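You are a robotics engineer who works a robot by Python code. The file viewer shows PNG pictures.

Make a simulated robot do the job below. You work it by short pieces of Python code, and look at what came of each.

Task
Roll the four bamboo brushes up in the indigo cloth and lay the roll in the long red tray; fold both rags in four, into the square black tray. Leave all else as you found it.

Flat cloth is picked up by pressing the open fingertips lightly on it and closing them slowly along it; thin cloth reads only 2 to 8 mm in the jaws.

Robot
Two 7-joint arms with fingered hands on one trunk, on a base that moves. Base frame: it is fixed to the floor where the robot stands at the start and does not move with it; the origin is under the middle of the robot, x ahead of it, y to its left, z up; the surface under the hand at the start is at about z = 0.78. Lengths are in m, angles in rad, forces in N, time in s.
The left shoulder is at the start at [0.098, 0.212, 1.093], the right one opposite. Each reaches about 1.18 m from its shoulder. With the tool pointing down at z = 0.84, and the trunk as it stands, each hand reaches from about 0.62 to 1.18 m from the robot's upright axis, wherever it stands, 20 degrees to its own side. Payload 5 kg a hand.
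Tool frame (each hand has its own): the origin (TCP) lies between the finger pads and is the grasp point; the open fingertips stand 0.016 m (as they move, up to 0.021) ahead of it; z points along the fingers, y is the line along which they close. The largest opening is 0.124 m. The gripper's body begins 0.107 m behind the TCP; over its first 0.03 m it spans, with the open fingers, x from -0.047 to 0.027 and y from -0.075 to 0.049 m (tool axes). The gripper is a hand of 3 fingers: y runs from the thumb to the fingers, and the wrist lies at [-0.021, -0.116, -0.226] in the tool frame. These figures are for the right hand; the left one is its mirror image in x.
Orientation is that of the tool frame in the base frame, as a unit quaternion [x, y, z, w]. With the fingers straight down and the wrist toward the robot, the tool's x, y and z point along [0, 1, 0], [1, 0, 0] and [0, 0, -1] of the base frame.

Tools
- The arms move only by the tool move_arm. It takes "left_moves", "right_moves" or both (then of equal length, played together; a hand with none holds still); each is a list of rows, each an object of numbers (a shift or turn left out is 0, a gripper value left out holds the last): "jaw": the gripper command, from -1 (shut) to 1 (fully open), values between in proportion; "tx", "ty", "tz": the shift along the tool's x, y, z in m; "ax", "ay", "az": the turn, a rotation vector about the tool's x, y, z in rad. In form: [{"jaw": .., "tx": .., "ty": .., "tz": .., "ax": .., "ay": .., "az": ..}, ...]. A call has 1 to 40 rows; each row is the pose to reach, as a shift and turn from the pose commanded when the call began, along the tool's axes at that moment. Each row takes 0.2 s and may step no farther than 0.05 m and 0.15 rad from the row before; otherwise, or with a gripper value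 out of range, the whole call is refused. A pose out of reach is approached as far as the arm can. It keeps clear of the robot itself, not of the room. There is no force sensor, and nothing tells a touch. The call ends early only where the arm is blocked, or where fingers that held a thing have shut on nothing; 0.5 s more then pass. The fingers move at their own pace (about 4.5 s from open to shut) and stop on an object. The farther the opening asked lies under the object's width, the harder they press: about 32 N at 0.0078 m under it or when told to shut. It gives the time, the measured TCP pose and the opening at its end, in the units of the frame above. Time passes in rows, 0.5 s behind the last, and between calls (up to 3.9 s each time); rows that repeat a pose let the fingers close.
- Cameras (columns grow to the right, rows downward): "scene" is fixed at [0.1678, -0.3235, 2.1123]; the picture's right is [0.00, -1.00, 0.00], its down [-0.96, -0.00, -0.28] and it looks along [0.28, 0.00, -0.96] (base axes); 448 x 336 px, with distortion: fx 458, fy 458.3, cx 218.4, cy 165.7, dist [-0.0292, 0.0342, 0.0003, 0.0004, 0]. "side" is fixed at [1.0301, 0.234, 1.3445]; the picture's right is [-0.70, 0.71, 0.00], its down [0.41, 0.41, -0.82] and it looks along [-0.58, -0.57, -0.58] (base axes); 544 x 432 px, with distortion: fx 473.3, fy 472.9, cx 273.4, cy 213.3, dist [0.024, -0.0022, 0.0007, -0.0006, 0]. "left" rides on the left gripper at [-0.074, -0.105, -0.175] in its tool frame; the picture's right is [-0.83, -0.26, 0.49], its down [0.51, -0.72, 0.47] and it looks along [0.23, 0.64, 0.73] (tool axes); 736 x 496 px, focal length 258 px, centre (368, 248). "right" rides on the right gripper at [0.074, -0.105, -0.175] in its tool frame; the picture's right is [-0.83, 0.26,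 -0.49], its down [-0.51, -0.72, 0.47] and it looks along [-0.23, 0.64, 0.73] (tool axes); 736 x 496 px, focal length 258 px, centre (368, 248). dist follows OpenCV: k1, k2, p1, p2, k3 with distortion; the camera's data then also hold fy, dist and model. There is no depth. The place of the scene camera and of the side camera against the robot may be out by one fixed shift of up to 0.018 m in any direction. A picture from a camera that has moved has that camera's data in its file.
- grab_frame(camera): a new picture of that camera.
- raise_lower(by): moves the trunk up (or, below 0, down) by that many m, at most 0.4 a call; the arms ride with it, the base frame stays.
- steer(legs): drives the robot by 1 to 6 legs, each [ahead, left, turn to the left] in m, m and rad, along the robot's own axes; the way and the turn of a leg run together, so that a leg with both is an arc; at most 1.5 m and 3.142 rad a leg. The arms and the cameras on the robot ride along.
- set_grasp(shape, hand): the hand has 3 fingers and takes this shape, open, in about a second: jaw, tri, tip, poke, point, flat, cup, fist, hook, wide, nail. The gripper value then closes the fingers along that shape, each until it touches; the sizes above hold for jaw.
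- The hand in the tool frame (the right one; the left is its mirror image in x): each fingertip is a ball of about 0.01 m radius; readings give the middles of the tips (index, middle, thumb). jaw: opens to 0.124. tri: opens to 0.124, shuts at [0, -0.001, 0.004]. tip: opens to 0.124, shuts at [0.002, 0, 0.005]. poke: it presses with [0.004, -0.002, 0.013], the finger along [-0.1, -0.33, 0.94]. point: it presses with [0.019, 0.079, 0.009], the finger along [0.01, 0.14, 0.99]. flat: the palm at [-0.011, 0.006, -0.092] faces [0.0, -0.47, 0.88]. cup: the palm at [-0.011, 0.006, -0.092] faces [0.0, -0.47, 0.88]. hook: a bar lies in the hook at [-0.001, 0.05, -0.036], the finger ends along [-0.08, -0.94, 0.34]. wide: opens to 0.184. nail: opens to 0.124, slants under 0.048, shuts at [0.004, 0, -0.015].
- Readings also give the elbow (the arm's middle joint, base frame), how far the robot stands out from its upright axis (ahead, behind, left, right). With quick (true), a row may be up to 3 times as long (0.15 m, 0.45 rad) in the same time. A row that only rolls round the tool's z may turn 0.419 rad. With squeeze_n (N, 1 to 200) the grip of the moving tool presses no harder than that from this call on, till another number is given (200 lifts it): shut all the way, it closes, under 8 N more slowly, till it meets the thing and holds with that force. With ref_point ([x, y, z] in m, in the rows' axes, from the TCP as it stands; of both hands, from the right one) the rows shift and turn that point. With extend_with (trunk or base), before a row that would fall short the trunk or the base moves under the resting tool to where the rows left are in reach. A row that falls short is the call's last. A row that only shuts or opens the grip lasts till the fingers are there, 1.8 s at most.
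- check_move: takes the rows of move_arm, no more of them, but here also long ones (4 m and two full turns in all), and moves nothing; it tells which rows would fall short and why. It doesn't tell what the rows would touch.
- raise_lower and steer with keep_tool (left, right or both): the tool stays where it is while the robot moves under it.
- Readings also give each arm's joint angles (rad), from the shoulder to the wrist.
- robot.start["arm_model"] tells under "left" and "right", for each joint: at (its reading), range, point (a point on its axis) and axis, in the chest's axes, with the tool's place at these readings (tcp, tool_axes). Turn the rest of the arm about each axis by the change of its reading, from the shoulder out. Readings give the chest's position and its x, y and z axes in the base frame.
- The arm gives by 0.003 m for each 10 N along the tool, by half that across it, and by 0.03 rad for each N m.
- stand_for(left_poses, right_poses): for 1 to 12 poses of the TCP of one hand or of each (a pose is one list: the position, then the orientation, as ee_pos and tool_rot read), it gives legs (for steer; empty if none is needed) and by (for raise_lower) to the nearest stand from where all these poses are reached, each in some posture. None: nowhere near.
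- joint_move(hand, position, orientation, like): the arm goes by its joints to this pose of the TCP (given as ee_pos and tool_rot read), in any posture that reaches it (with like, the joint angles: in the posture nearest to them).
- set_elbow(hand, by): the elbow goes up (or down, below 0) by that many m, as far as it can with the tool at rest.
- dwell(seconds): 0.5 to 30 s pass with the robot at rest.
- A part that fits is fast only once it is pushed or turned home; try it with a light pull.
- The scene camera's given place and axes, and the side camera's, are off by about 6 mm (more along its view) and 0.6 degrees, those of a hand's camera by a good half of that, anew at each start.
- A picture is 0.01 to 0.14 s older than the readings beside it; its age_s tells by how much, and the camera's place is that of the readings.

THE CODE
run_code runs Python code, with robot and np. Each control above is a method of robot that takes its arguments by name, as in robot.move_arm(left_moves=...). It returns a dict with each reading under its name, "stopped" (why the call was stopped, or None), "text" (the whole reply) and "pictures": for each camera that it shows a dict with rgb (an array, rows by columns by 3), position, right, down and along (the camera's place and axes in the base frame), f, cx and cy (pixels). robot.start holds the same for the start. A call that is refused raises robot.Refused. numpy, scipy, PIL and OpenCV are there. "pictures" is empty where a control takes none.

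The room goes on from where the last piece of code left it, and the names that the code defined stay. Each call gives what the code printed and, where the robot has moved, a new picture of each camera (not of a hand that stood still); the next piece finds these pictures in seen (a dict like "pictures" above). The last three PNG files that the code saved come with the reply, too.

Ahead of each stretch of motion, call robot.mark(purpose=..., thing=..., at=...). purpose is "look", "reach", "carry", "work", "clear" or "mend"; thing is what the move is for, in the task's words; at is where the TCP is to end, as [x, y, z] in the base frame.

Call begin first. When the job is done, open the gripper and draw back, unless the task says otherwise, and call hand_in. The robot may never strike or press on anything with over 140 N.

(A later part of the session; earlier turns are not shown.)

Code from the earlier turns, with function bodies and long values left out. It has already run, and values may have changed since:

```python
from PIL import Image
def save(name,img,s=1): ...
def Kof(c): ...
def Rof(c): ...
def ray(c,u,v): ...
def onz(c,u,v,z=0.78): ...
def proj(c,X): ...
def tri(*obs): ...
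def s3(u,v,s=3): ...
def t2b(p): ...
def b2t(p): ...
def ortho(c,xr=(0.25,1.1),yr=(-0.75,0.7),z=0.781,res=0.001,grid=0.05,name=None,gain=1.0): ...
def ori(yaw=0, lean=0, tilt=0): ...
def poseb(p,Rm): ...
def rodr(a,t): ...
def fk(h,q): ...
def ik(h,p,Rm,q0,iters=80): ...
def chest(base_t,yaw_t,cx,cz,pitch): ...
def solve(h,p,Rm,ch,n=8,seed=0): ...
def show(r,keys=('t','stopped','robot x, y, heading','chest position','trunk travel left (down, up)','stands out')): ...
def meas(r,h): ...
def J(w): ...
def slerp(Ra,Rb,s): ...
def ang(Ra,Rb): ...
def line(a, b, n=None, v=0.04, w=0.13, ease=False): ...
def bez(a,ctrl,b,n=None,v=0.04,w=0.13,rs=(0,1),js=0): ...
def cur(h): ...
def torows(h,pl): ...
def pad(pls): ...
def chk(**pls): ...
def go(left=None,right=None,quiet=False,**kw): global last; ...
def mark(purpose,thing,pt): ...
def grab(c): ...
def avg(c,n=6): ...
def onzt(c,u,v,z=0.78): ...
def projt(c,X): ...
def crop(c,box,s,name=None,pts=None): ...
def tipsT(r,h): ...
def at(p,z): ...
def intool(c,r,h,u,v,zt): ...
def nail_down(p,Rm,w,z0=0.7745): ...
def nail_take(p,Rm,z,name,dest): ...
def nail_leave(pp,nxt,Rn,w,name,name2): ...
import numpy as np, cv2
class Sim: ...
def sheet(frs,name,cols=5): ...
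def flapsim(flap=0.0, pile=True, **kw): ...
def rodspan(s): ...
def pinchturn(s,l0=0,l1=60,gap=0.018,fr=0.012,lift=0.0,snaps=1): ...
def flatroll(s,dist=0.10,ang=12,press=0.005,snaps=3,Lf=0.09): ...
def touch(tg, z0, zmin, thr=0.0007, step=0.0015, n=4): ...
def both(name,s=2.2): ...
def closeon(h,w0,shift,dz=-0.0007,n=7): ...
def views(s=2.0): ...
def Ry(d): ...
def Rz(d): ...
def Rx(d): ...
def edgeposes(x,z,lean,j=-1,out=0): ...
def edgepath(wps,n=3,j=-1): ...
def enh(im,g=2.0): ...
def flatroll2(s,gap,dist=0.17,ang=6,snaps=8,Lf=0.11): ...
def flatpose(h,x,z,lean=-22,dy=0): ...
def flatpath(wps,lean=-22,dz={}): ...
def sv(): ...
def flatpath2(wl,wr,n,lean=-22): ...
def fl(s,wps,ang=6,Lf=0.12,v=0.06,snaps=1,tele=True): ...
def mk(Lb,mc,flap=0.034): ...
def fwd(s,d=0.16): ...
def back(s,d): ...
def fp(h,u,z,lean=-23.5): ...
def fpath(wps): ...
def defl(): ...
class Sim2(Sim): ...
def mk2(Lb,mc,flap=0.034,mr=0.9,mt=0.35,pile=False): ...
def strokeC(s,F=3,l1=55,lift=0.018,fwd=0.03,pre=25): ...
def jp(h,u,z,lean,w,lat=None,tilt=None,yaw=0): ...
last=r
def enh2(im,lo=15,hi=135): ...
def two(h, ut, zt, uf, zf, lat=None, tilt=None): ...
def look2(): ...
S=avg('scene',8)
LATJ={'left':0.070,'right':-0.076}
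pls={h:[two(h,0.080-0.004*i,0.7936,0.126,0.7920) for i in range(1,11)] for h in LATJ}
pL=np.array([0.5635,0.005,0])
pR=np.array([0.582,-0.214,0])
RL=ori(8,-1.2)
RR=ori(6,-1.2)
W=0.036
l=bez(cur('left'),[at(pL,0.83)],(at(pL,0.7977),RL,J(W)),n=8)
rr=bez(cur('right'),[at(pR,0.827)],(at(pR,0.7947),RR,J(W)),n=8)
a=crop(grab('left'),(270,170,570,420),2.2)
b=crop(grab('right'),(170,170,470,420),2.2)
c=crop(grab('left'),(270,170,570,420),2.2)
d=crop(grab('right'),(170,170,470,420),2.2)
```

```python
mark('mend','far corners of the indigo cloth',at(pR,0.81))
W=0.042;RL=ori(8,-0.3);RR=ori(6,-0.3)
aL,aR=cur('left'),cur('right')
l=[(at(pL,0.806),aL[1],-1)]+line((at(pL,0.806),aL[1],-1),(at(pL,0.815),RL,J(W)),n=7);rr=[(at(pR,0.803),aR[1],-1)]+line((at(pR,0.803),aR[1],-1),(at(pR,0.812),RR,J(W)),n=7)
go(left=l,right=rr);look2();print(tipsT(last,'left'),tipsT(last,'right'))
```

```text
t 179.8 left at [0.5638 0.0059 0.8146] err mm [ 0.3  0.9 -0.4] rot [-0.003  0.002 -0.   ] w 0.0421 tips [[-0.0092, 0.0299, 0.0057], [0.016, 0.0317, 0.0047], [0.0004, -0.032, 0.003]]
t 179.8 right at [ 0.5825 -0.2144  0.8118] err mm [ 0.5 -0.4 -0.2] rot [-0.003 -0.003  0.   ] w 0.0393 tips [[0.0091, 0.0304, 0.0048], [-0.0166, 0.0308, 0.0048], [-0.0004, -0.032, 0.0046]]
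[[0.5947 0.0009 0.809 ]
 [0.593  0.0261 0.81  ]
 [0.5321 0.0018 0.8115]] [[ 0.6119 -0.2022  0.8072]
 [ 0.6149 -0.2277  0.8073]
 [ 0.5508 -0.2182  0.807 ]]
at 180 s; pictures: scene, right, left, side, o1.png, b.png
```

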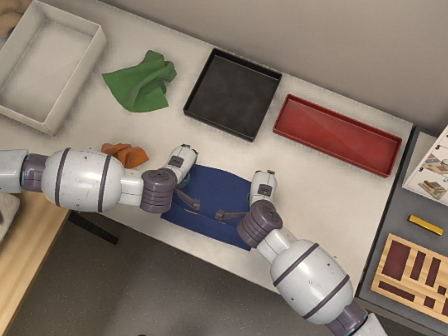

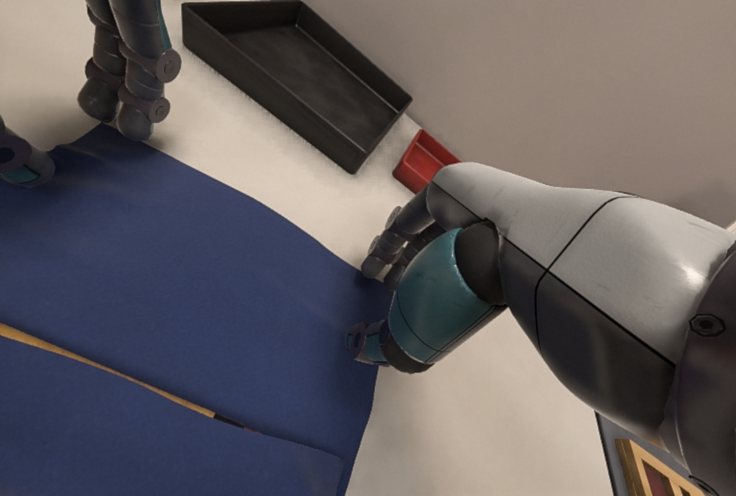

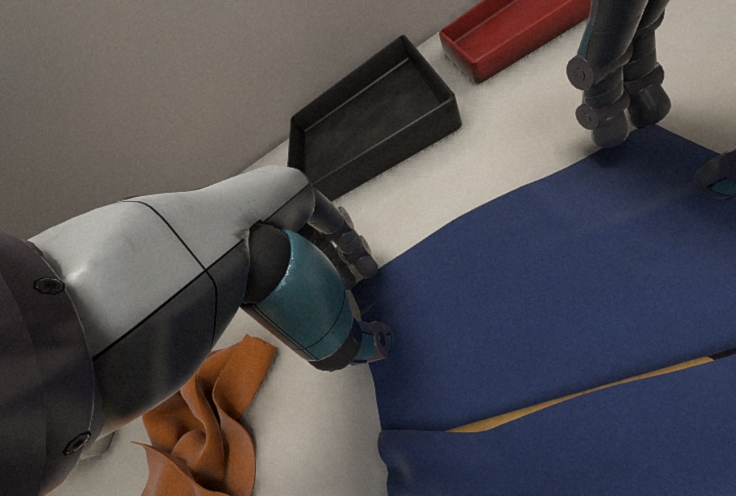

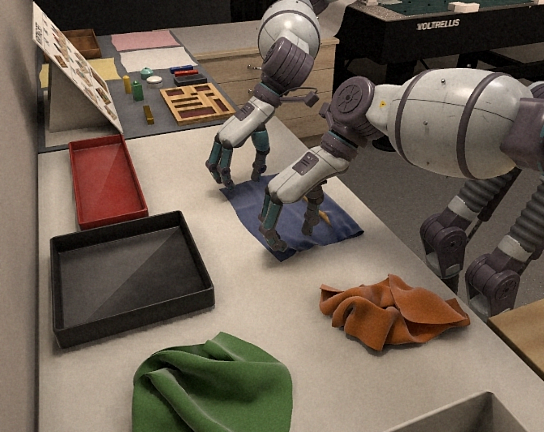

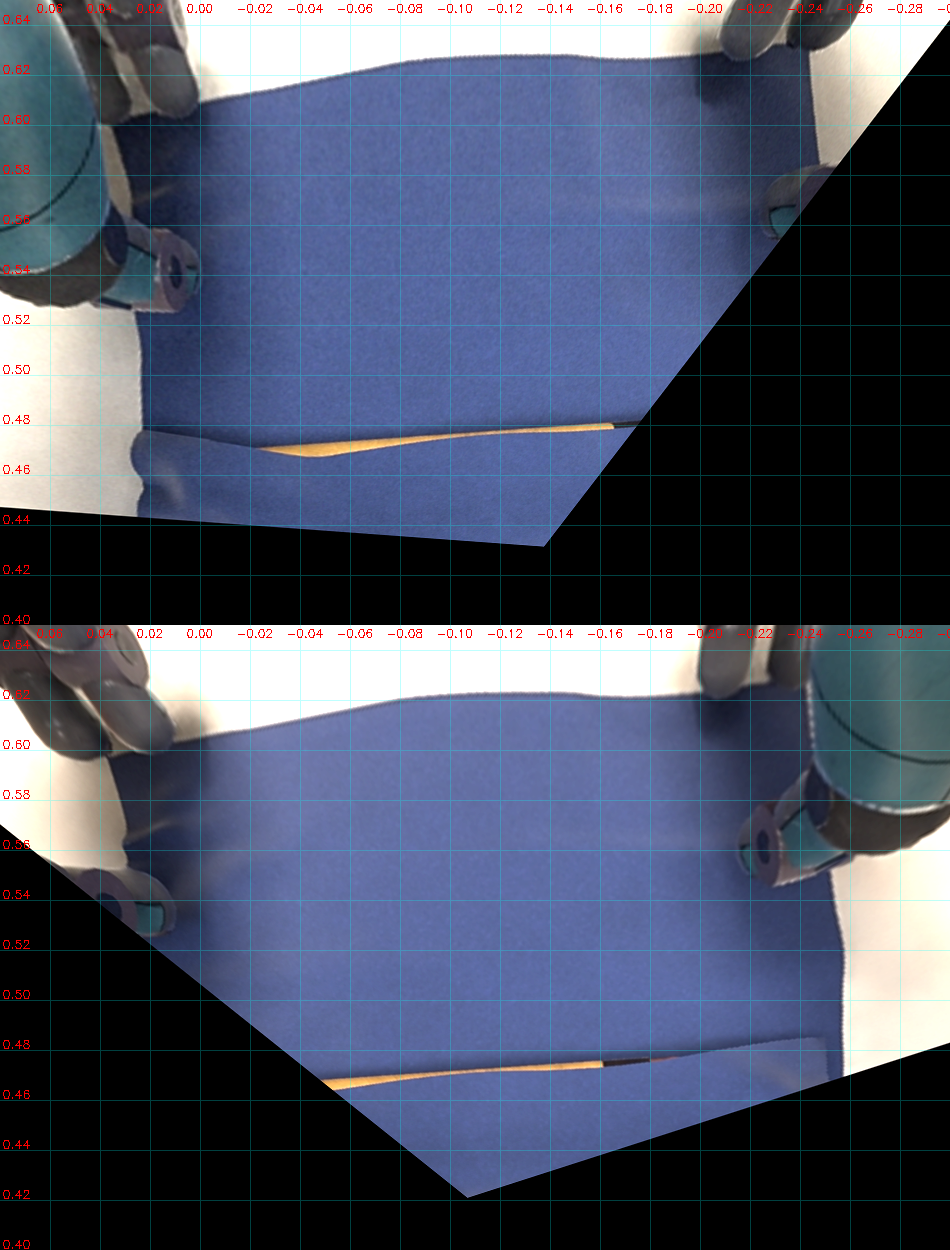

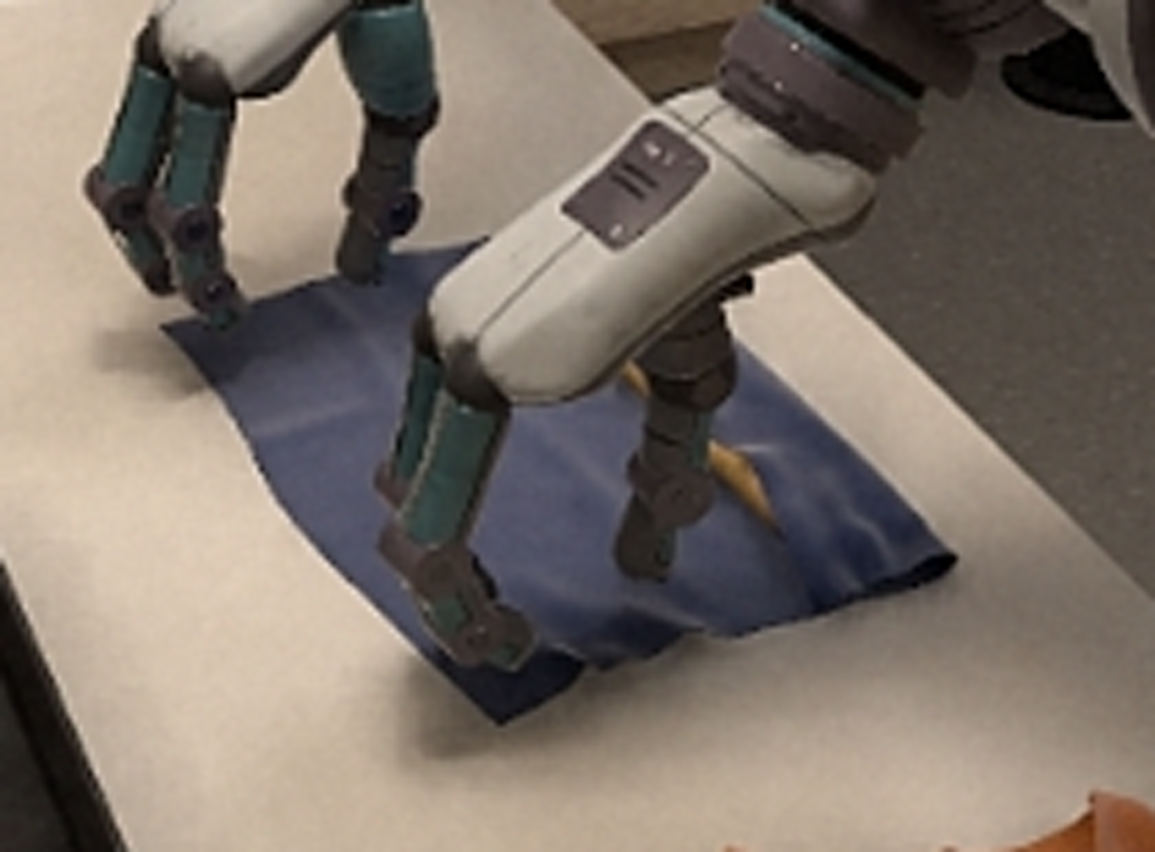

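```python
pL=np.array([0.5675,0.005,0]);pR=np.array([0.586,-0.2135,0])
mark('reach','far corners of the indigo cloth',at(pR,0.793))
zl,zr=0.7955,0.7925
l=line(cur('left'),(at(pL,zl),RL,J(W)),n=4,ease=True);rr=line(cur('right'),(at(pR,zr),RR,J(W)),n=4,ease=True)
l+=[(at(pL,zl),RL,J(W-0.0032*i)) for i in range(1,7)];rr+=[(at(pR,zr),RR,J(W-0.0032*i)) for i in range(1,7)]
go(left=l,right=rr);print(tipsT(last,'left'),tipsT(last,'right'));both('a.png')
```

```text
t 184.3 left at [0.5678 0.0052 0.7973] err mm [0.3 0.2 1.8] rot [-0.002 -0.001 -0.   ] w 0.0139 tips [[-0.0079, 0.0135, 0.0029], [0.0147, 0.0151, 0.004], [-0.0008, -0.0098, 0.0017]]
t 184.3 right at [ 0.5862 -0.2135  0.7937] err mm [0.2 0.  1.2] rot [-0.002 -0.001  0.   ] w 0.0172 tips [[0.0085, 0.0141, 0.003], [-0.0165, 0.0164, 0.0037], [0.0002, -0.0131, 0.0011]]
[[ 0.5823 -0.0007  0.7945]
 [ 0.5808  0.0219  0.7934]
 [ 0.5583  0.0031  0.7955]] [[ 0.5993 -0.2036  0.7908]
 [ 0.6042 -0.2282  0.7901]
 [ 0.5731 -0.2147  0.7925]]
at 185 s; pictures: scene, right, left, side, a.png
```

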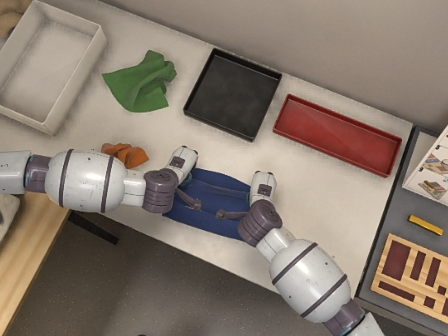

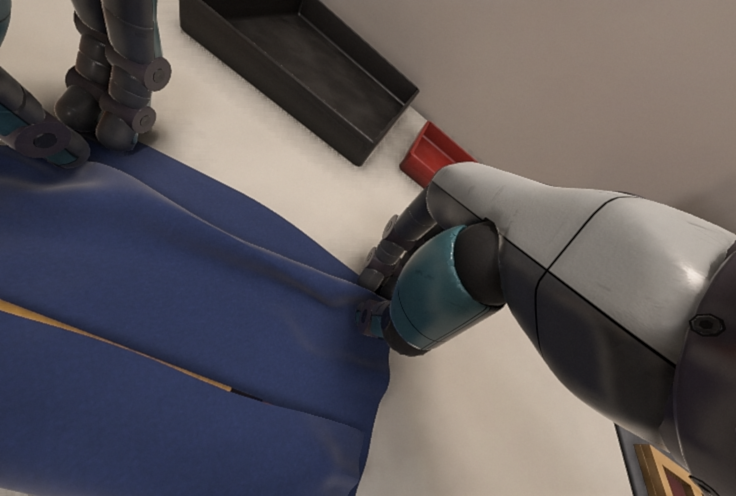

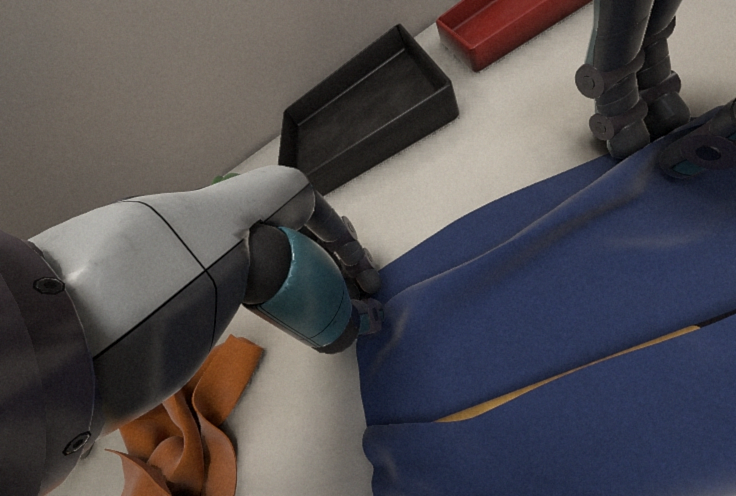

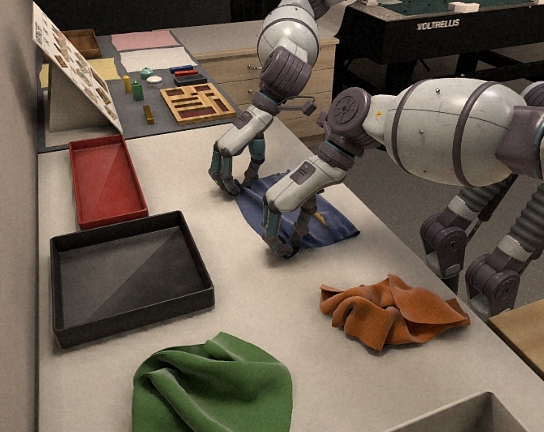

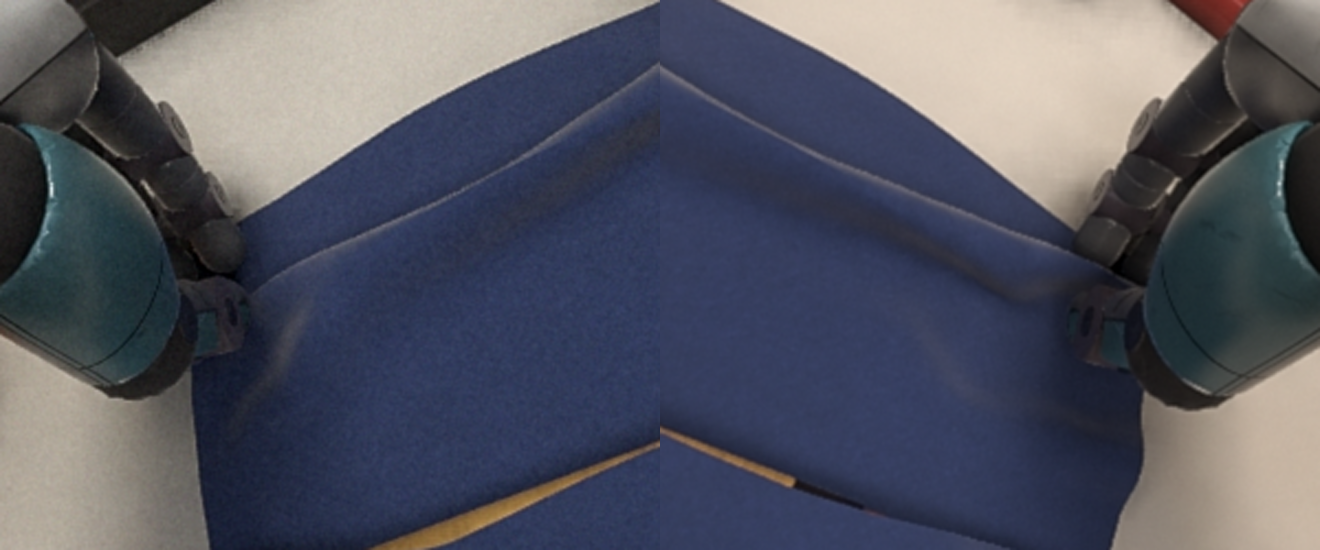

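```python
l=[(at(pL,zl),RL,J(w)) for w in(0.012,0.006,0,0)];rr=[(at(pR,zr),RR,J(w)) for w in(0.012,0.006,0,0)]
go(left=l,right=rr)
mark('work','wind the free cloth round the brushes',[0.63,-0.21,0.82])
aL,aR=cur('left'),cur('right')
go(left=bez(aL,[aL[0]+[0,0,0.02]],(aL[0]+[0.05,0.005,0.022],aL[1],-1),n=6),right=bez(aR,[aR[0]+[0,0,0.02]],(aR[0]+[0.04,0.005,0.022],aR[1],-1),n=6))
S=avg('scene',4);ortho(S,xr=(0.38,0.70),yr=(-0.3,0.08),z=0.785,res=0.0005,grid=0.02,gain=1.8,name='o1.png');crop(avg('side',3),(190,130,400,285),5.5,'b.png');
```

```text
t 186.3 left at [0.5678 0.0055 0.7972] err mm [0.3 0.5 1.7] rot [-0.004 -0.    -0.   ] w 0.0042 tips [[-0.0106, 0.0089, 0.0035], [0.0148, 0.0036, 0.0008], [0.0008, 0.0, -0.0009]]
t 186.3 right at [ 0.5863 -0.2132  0.7941] err mm [0.3 0.3 1.6] rot [-0.    -0.002  0.002] w 0.0034 tips [[0.0085, 0.0103, 0.0044], [-0.0163, 0.0066, 0.0019], [0.0005, -0.0054, 0.0011]]
t 188.2 left at [0.6181 0.01   0.8173] err mm [ 0.6  0.  -0.2] rot [-0.002  0.003 -0.   ] w 0.001 tips [[-0.0095, 0.0094, 0.0045], [0.0172, 0.0056, 0.0024], [0.0009, -0.0017, -0.0011]]
t 188.2 right at [ 0.6264 -0.2082  0.8145] err mm [0.4 0.3 0. ] rot [-0.003  0.002  0.   ] w 0.0006 tips [[0.0047, 0.0102, 0.0043], [-0.0162, 0.0105, 0.0039], [-0.0049, -0.0029, -0.0002]]
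at 190 s; pictures: scene, right, left, side, o1.png, b.png
```

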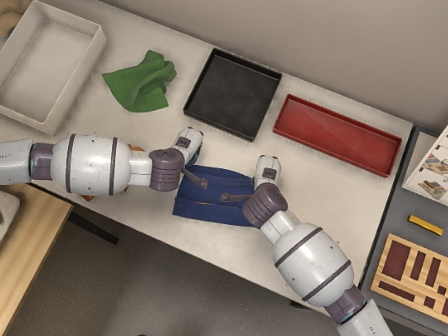

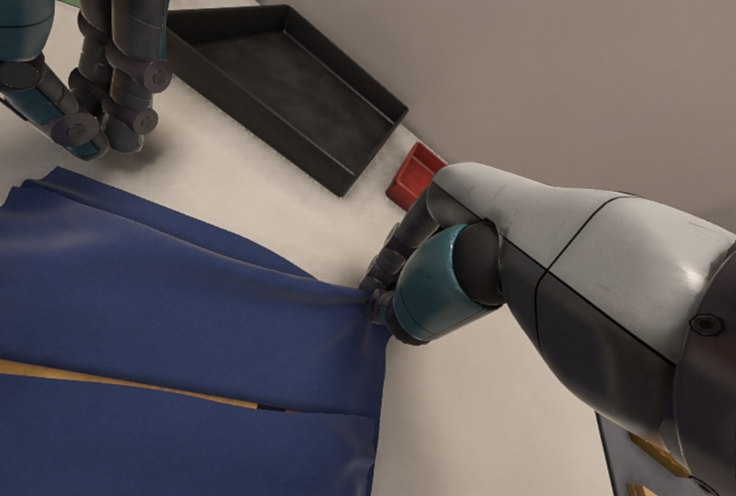

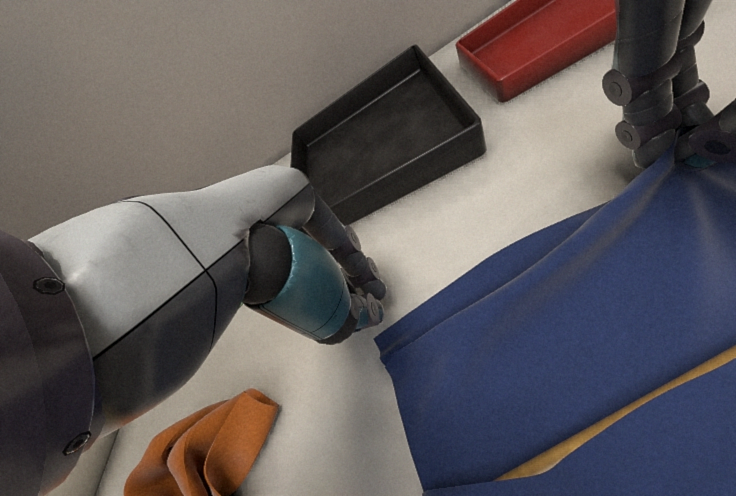

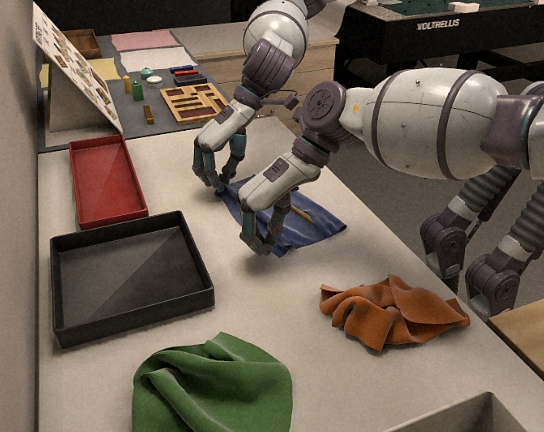

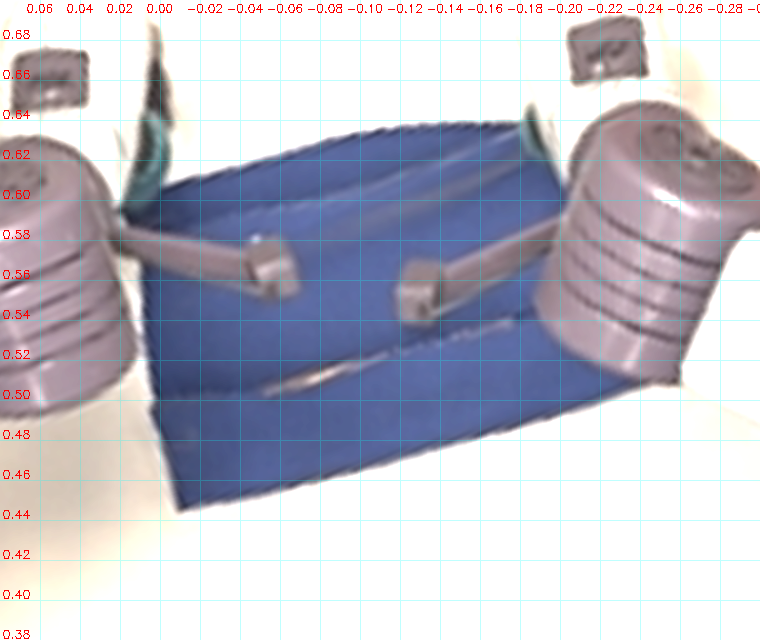

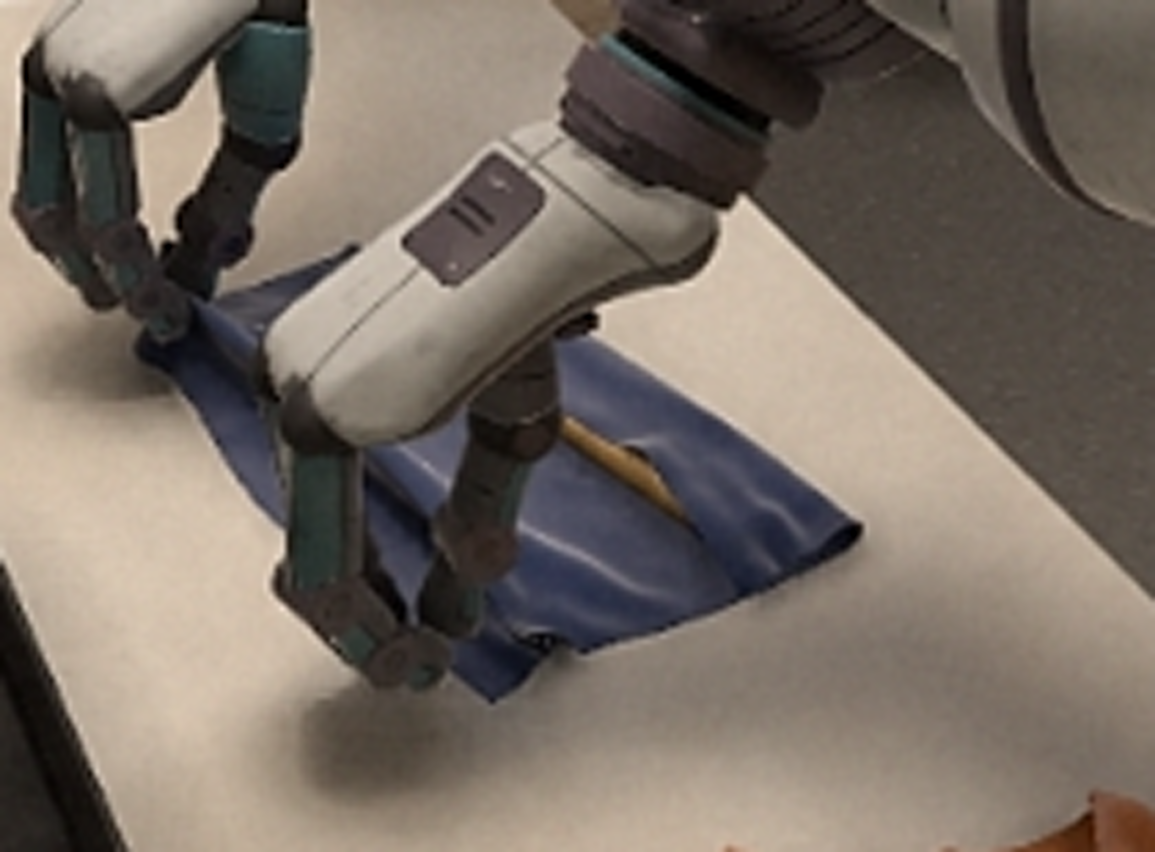

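```python
L=avg('left',4);ortho(L,xr=(0.48,0.68),yr=(-0.2,0.08),z=0.784,res=0.0003,grid=0.02,gain=1.8,name='o1.png');
```

```text
at 191 s; pictures: o1.png
```

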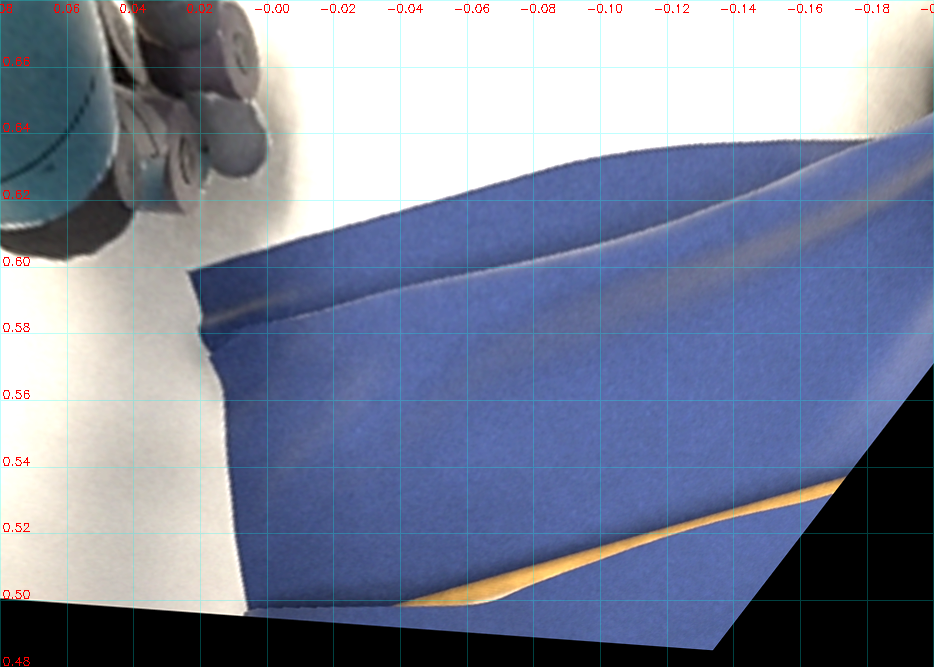

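```python
import inspect
print(cur('left'),cur('right'))
```

```text
(array([0.6175, 0.01  , 0.8175]), array([[-0.1392,  0.9903,  0.0052],
       [ 0.9903,  0.1392,  0.0007],
       [ 0.    ,  0.0052, -1.    ]]), -1) (array([ 0.626 , -0.2085,  0.8145]), array([[-0.1045,  0.9945,  0.0052],
       [ 0.9945,  0.1045,  0.0005],
       [ 0.    ,  0.0052, -1.    ]]), -1)
at 191 s; pictures: none, as the robot has not moved
```

```python
S=avg('scene',4);D=avg('side',4);L=avg('left',3);R=avg('right',3)
Image.fromarray(np.hstack([cv2.resize(S['rgb'],(896,672),interpolation=cv2.INTER_CUBIC),cv2.resize(D['rgb'],(846,672),interpolation=cv2.INTER_CUBIC)])).save('a.png')
Image.fromarray(np.hstack([L['rgb'],R['rgb']])).save('b.png')
kw=dict(xr=(0.40,0.70),yr=(-0.32,0.10),z=0.784,res=0.0005,grid=0.02,gain=1.8)
Image.fromarray(np.vstack([ortho(L,**kw),ortho(R,**kw)])).save('o1.png')
```

```text
at 191 s; pictures: a.png, b.png, o1.png
```

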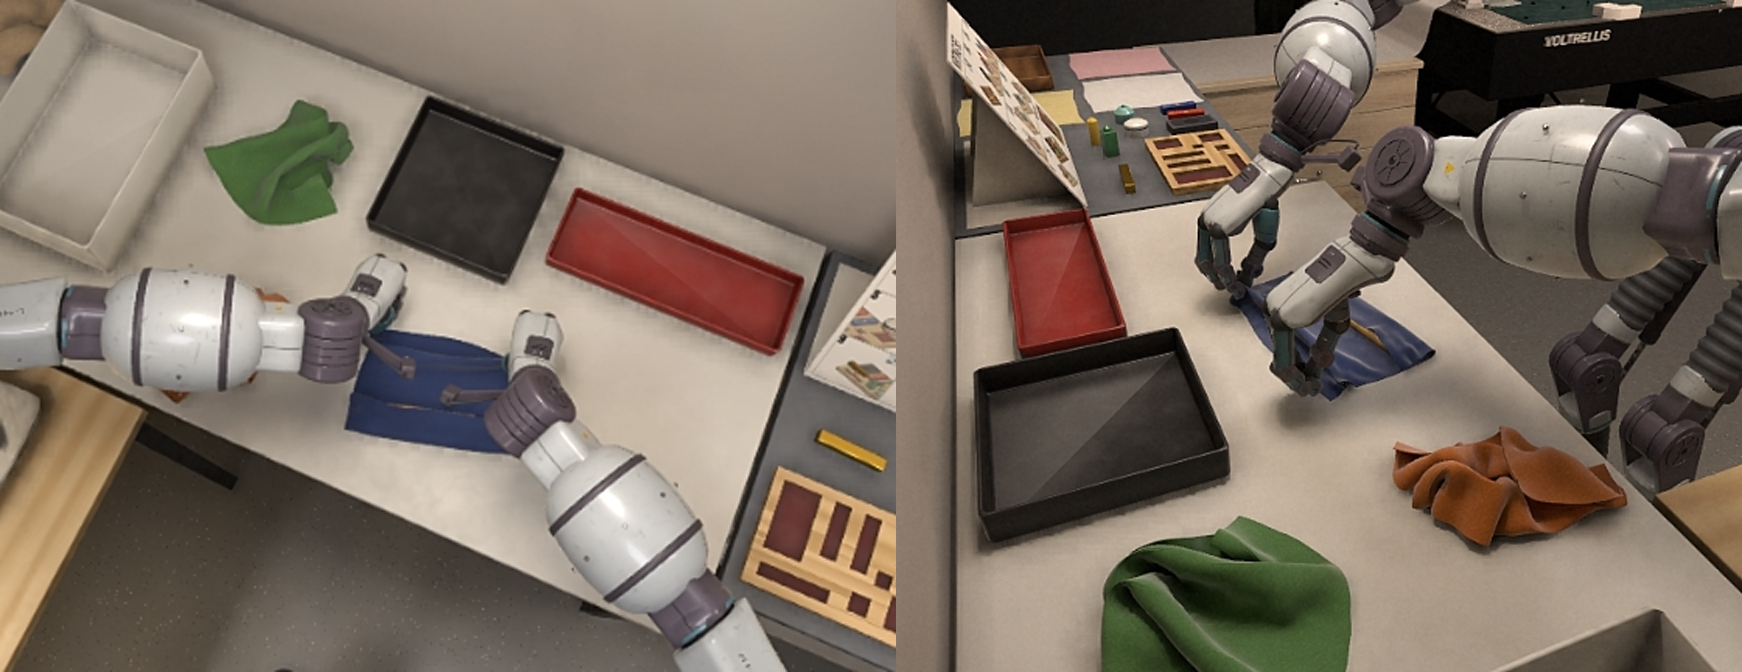

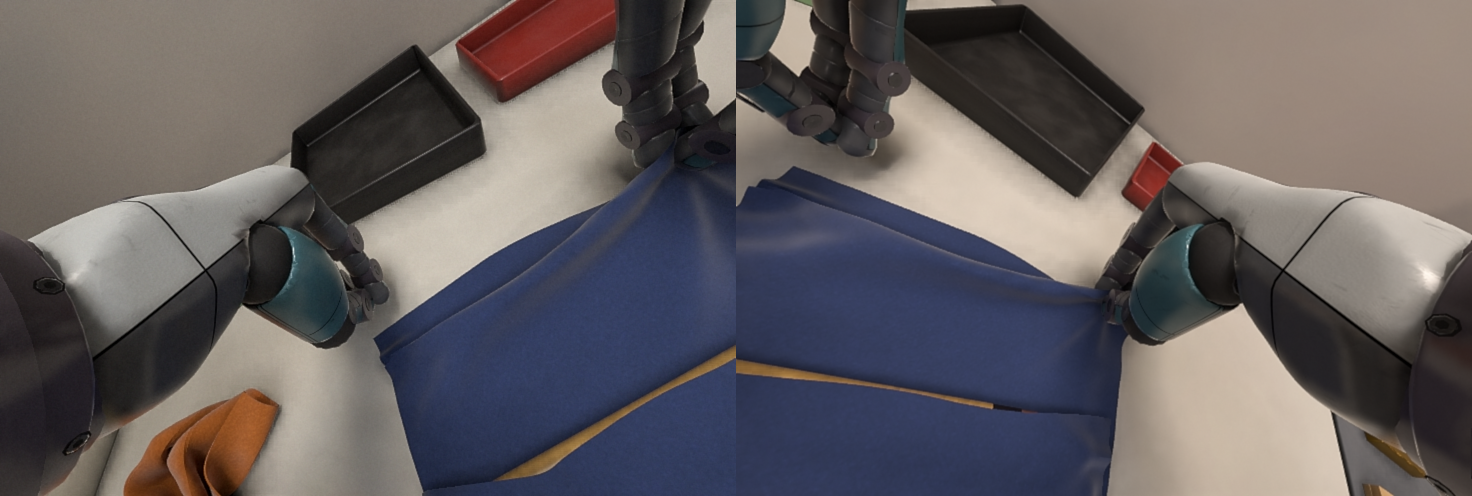

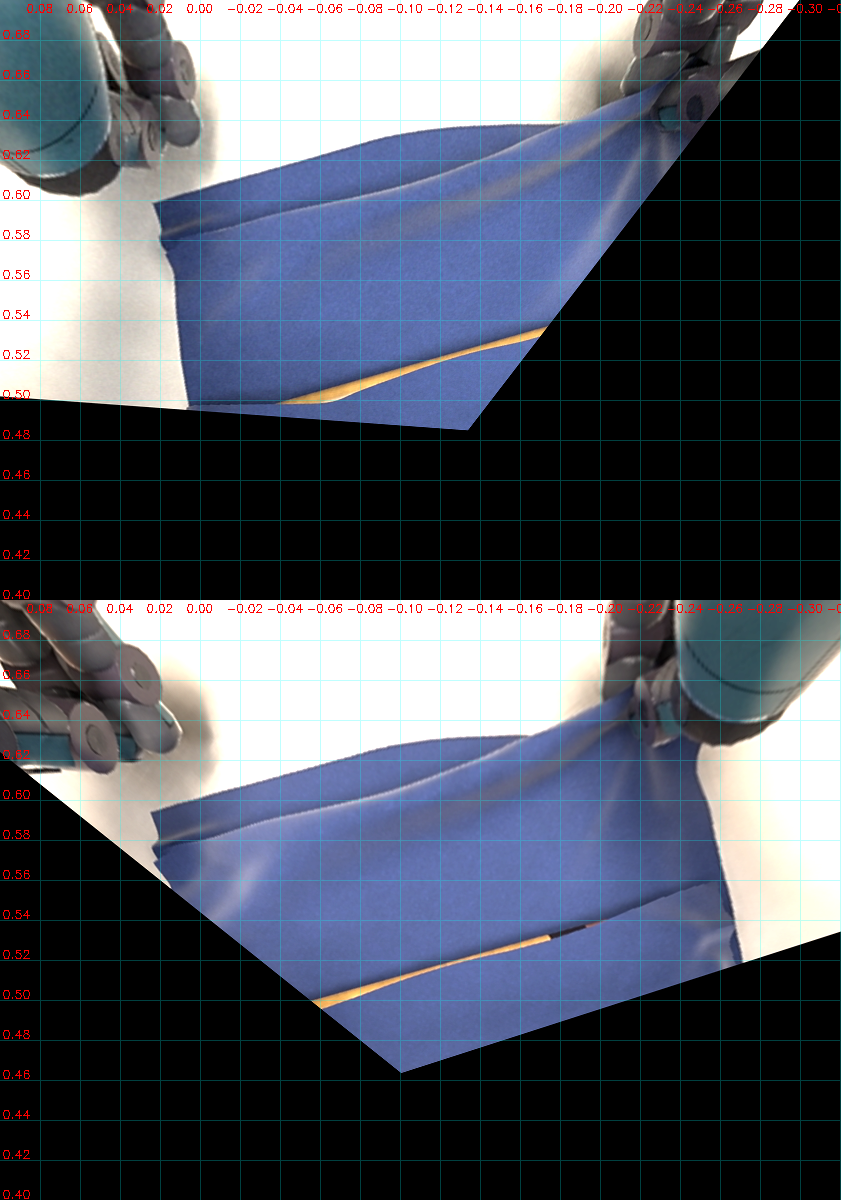

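```python
crop(D,(240,200,360,270),9,'a.png')
a=crop(L,(340,290,480,420),6);b=crop(R,(0,140,140,270),6)
im=np.hstack([a,b]);Image.fromarray(np.clip(im*1.7,0,255).astype(np.uint8)).save('b.png')
print(last['text'][:1500])
```

```text
t: 188.2
left_ee_pos: [0.5702, -0.2389, 0.8173]
left_tool_rot: [0.797, 0.604, 0.0, 0.001]
left_width: 0.001
left_shape: jaw
left_fingertips: [[-0.0095, 0.0094, 0.0045], [0.0172, 0.0056, 0.0024], [0.0009, -0.0017, -0.0011]]
left_joint angles: [1.562, 0.75, -1.616, 1.866, 0.534, -1.243, 1.491]
left_elbow: [0.435, 0.2431, 1.1478]
right_ee_pos: [0.4902, -0.4421, 0.8145]
right_tool_rot: [0.807, 0.59, 0.0, 0.002]
right_width: 0.0006
right_shape: jaw
right_fingertips: [[0.0047, 0.0102, 0.0043], [-0.0162, 0.0105, 0.0039], [-0.0049, -0.0029, -0.0002]]
right_joint angles: [1.381, 0.712, -1.374, 1.82, 0.532, -1.159, 1.115]
right_elbow: [0.0069, -0.6712, 1.089]
left joints allow a turn about the tool's z of: [1.047, -1.745]
right joints allow a turn about the tool's z of: [2.094, -3.665]
trunk travel left (down, up): [-0.482, 0.082]
robot x, y, heading: [-0.1458, -0.0605, -0.419]
stands out: [0.8, 0.26, 0.59, 0.58]
chest position: [-0.1057, -0.0762, 1.3002]
chest axes: [[0.8462, -0.3783, -0.3753], [0.4082, 0.9129, 0.0], [0.3426, -0.1532, 0.9269]]
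at 191 s; pictures: a.png, b.png
```

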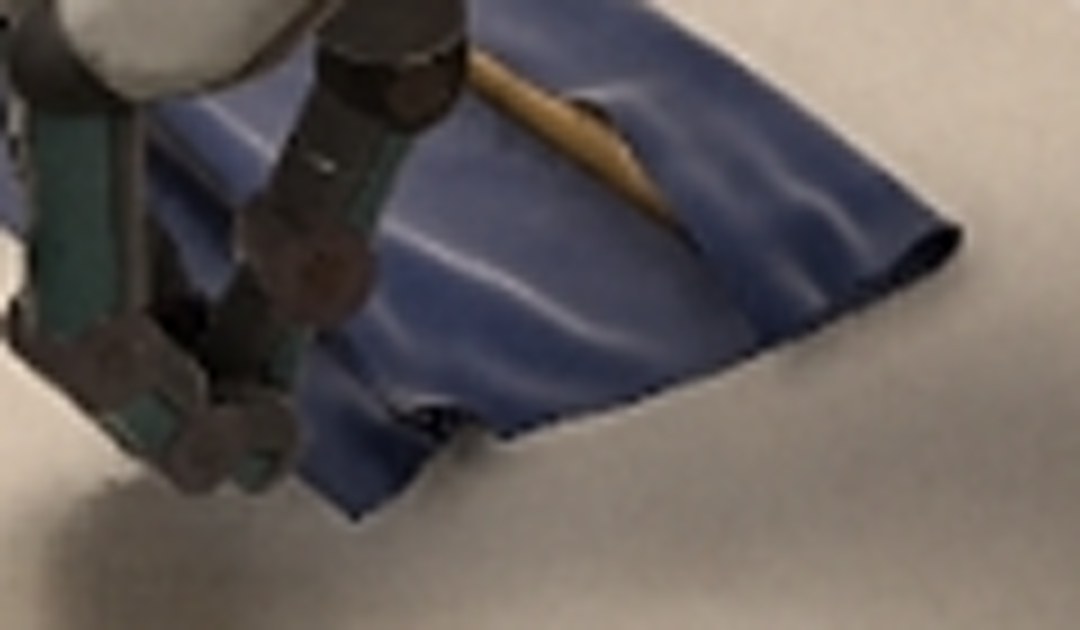

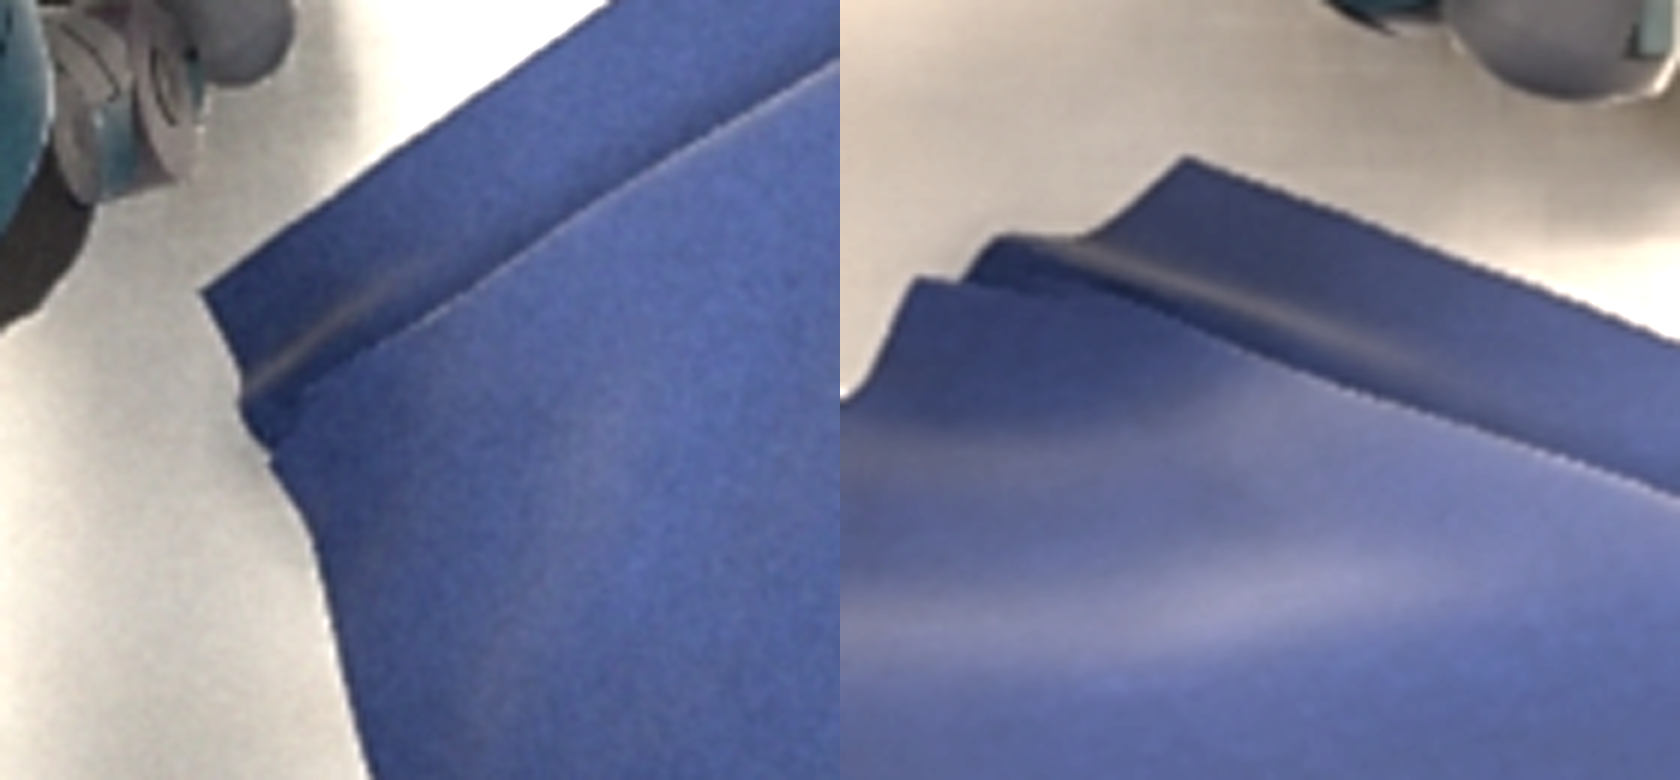

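```python
pL=np.array([0.574,-0.019,0.7955]);RLh=ori(14,-0.3,0)
pr,Rr,jr=cur('right')
mark('reach','indigo cloth, far left corner',pL)
w0=0.040
a=cur('left');a=(a[0],a[1],J(w0))
Lp=line(a,(at(pL,0.816),RLh,J(w0)),n=7,ease=True)+line((at(pL,0.816),RLh,J(w0)),(at(pL,0.803),RLh,J(w0)),n=3)
Rp=line(cur('right'),(pr,ori(12,-0.3,-8),-1),n=4,ease=True)
go(left=Lp,right=Rp)
L=avg('left',3);R=avg('right',3)
print(tipsT(last,'left'))
kw=dict(xr=(0.48,0.66),yr=(-0.15,0.06),z=0.784,res=0.0003,grid=0.02,gain=1.8)
Image.fromarray(np.hstack([ortho(L,**kw),ortho(R,**kw)])).save('o1.png')
```

```text
t 193.9 left at [ 0.5745 -0.0188  0.8024] err mm [ 0.5  0.2 -0.6] rot [-0.003  0.001  0.   ] w 0.0394 tips [[-0.0089, 0.029, 0.0055], [0.0165, 0.0297, 0.0048], [0.0007, -0.0312, 0.0044]]
t 193.9 right at [ 0.6263 -0.2087  0.8142] err mm [ 0.3 -0.2 -0.3] rot [-0.004 -0.    -0.003] w 0.0006 tips [[0.0047, 0.0102, 0.0043], [-0.0161, 0.0111, 0.0051], [-0.0049, -0.0029, -0.0002]]
[[ 0.6049 -0.0204  0.797 ]
 [ 0.5994  0.0044  0.7976]
 [ 0.5441 -0.0257  0.7979]]
at 194 s; pictures: scene, right, left, side, o1.png
```

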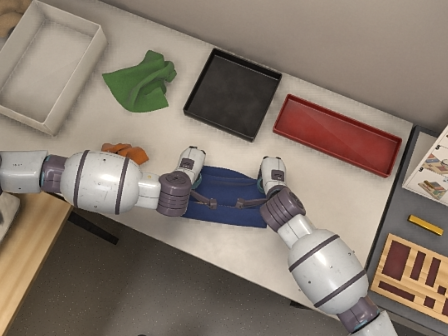

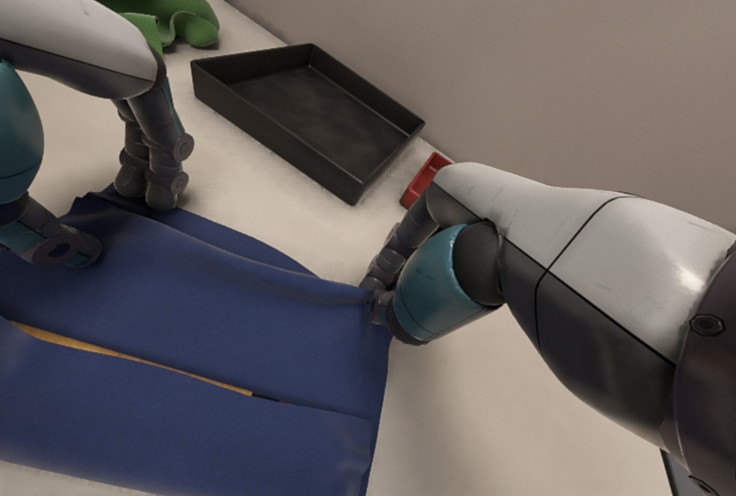

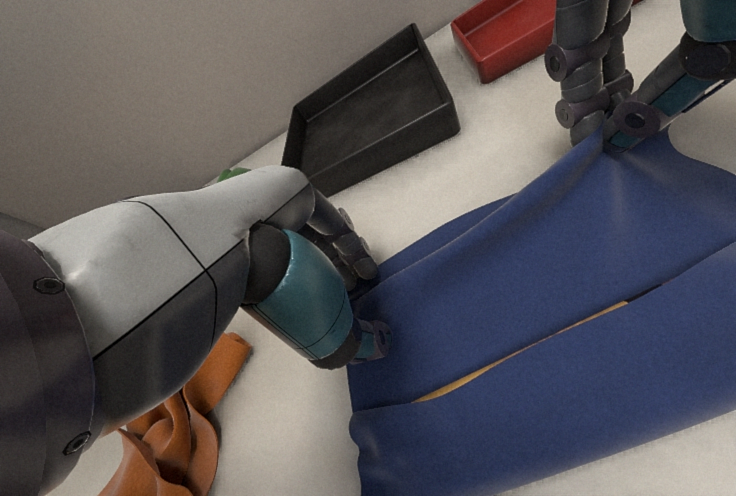

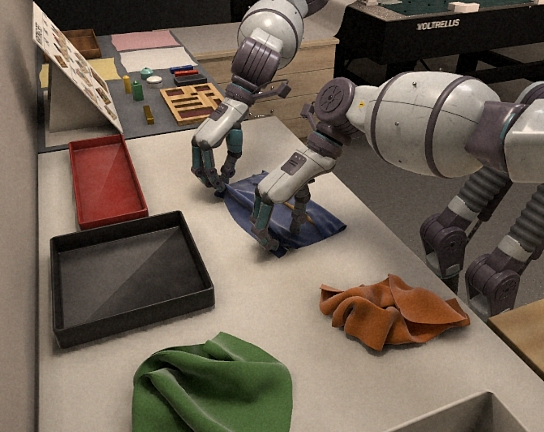

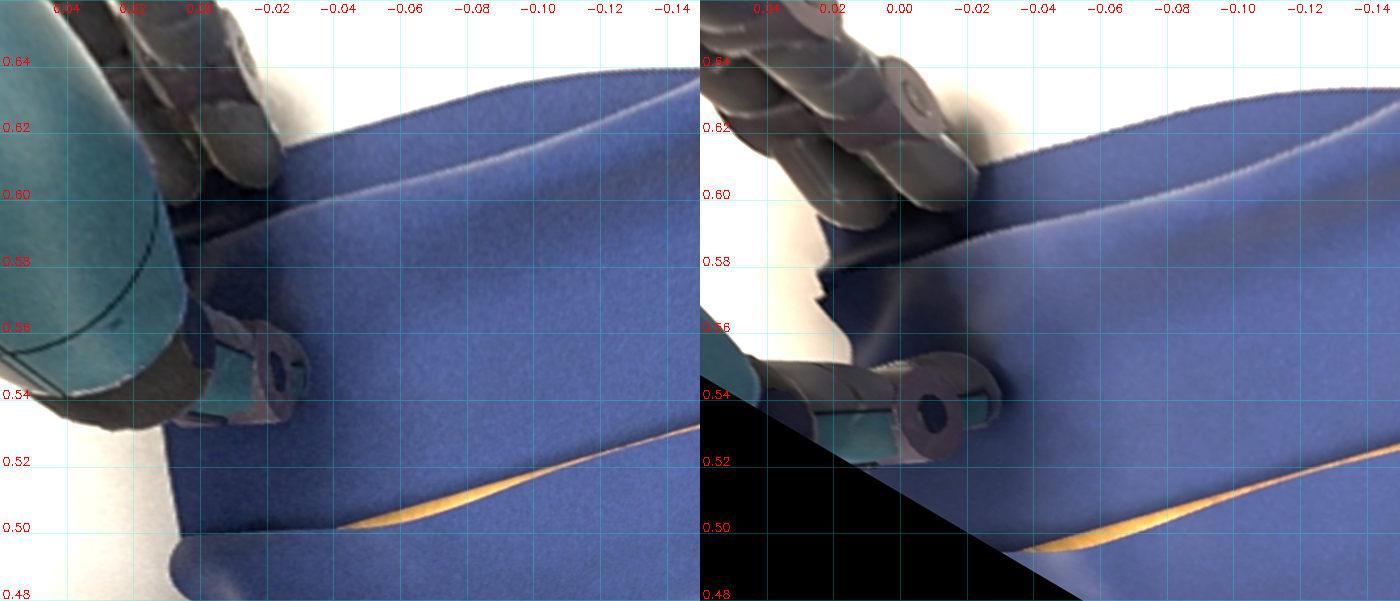

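```python
pL=np.array([0.5725,-0.019,0.7955])
mark('work','indigo cloth, pinch far left corner',pL)
Lp=line(cur('left'),(pL,RLh,J(w0)),n=3)
n=13
for i in range(1,n+1):
    s=i/n;Lp.append((pL+np.array([-0.003,-0.001,0])*s,RLh,J(w0*(1-s))))
Lp+=[Lp[-1]]*3
go(left=Lp)
L=avg('left',2);R=avg('right',2)
a=crop(L,(300,230,480,400),4);b=crop(R,(20,130,200,300),4)
Image.fromarray(np.clip(np.hstack([a,b])*1.6,0,255).astype(np.uint8)).save('a.png');crop(avg('side',3),(220,180,360,270),7,'b.png')
```

```text
t 199.4 left at [ 0.57   -0.021   0.7975] err mm [ 0.5 -1.   2. ] rot [-0.005 -0.002  0.   ] w 0.0016 tips [[-0.0141, 0.0064, 0.0032], [0.0146, 0.0081, 0.0025], [0.0009, -0.0032, 0.0007]]
at 201 s; pictures: scene, left, side, a.png, b.png
```

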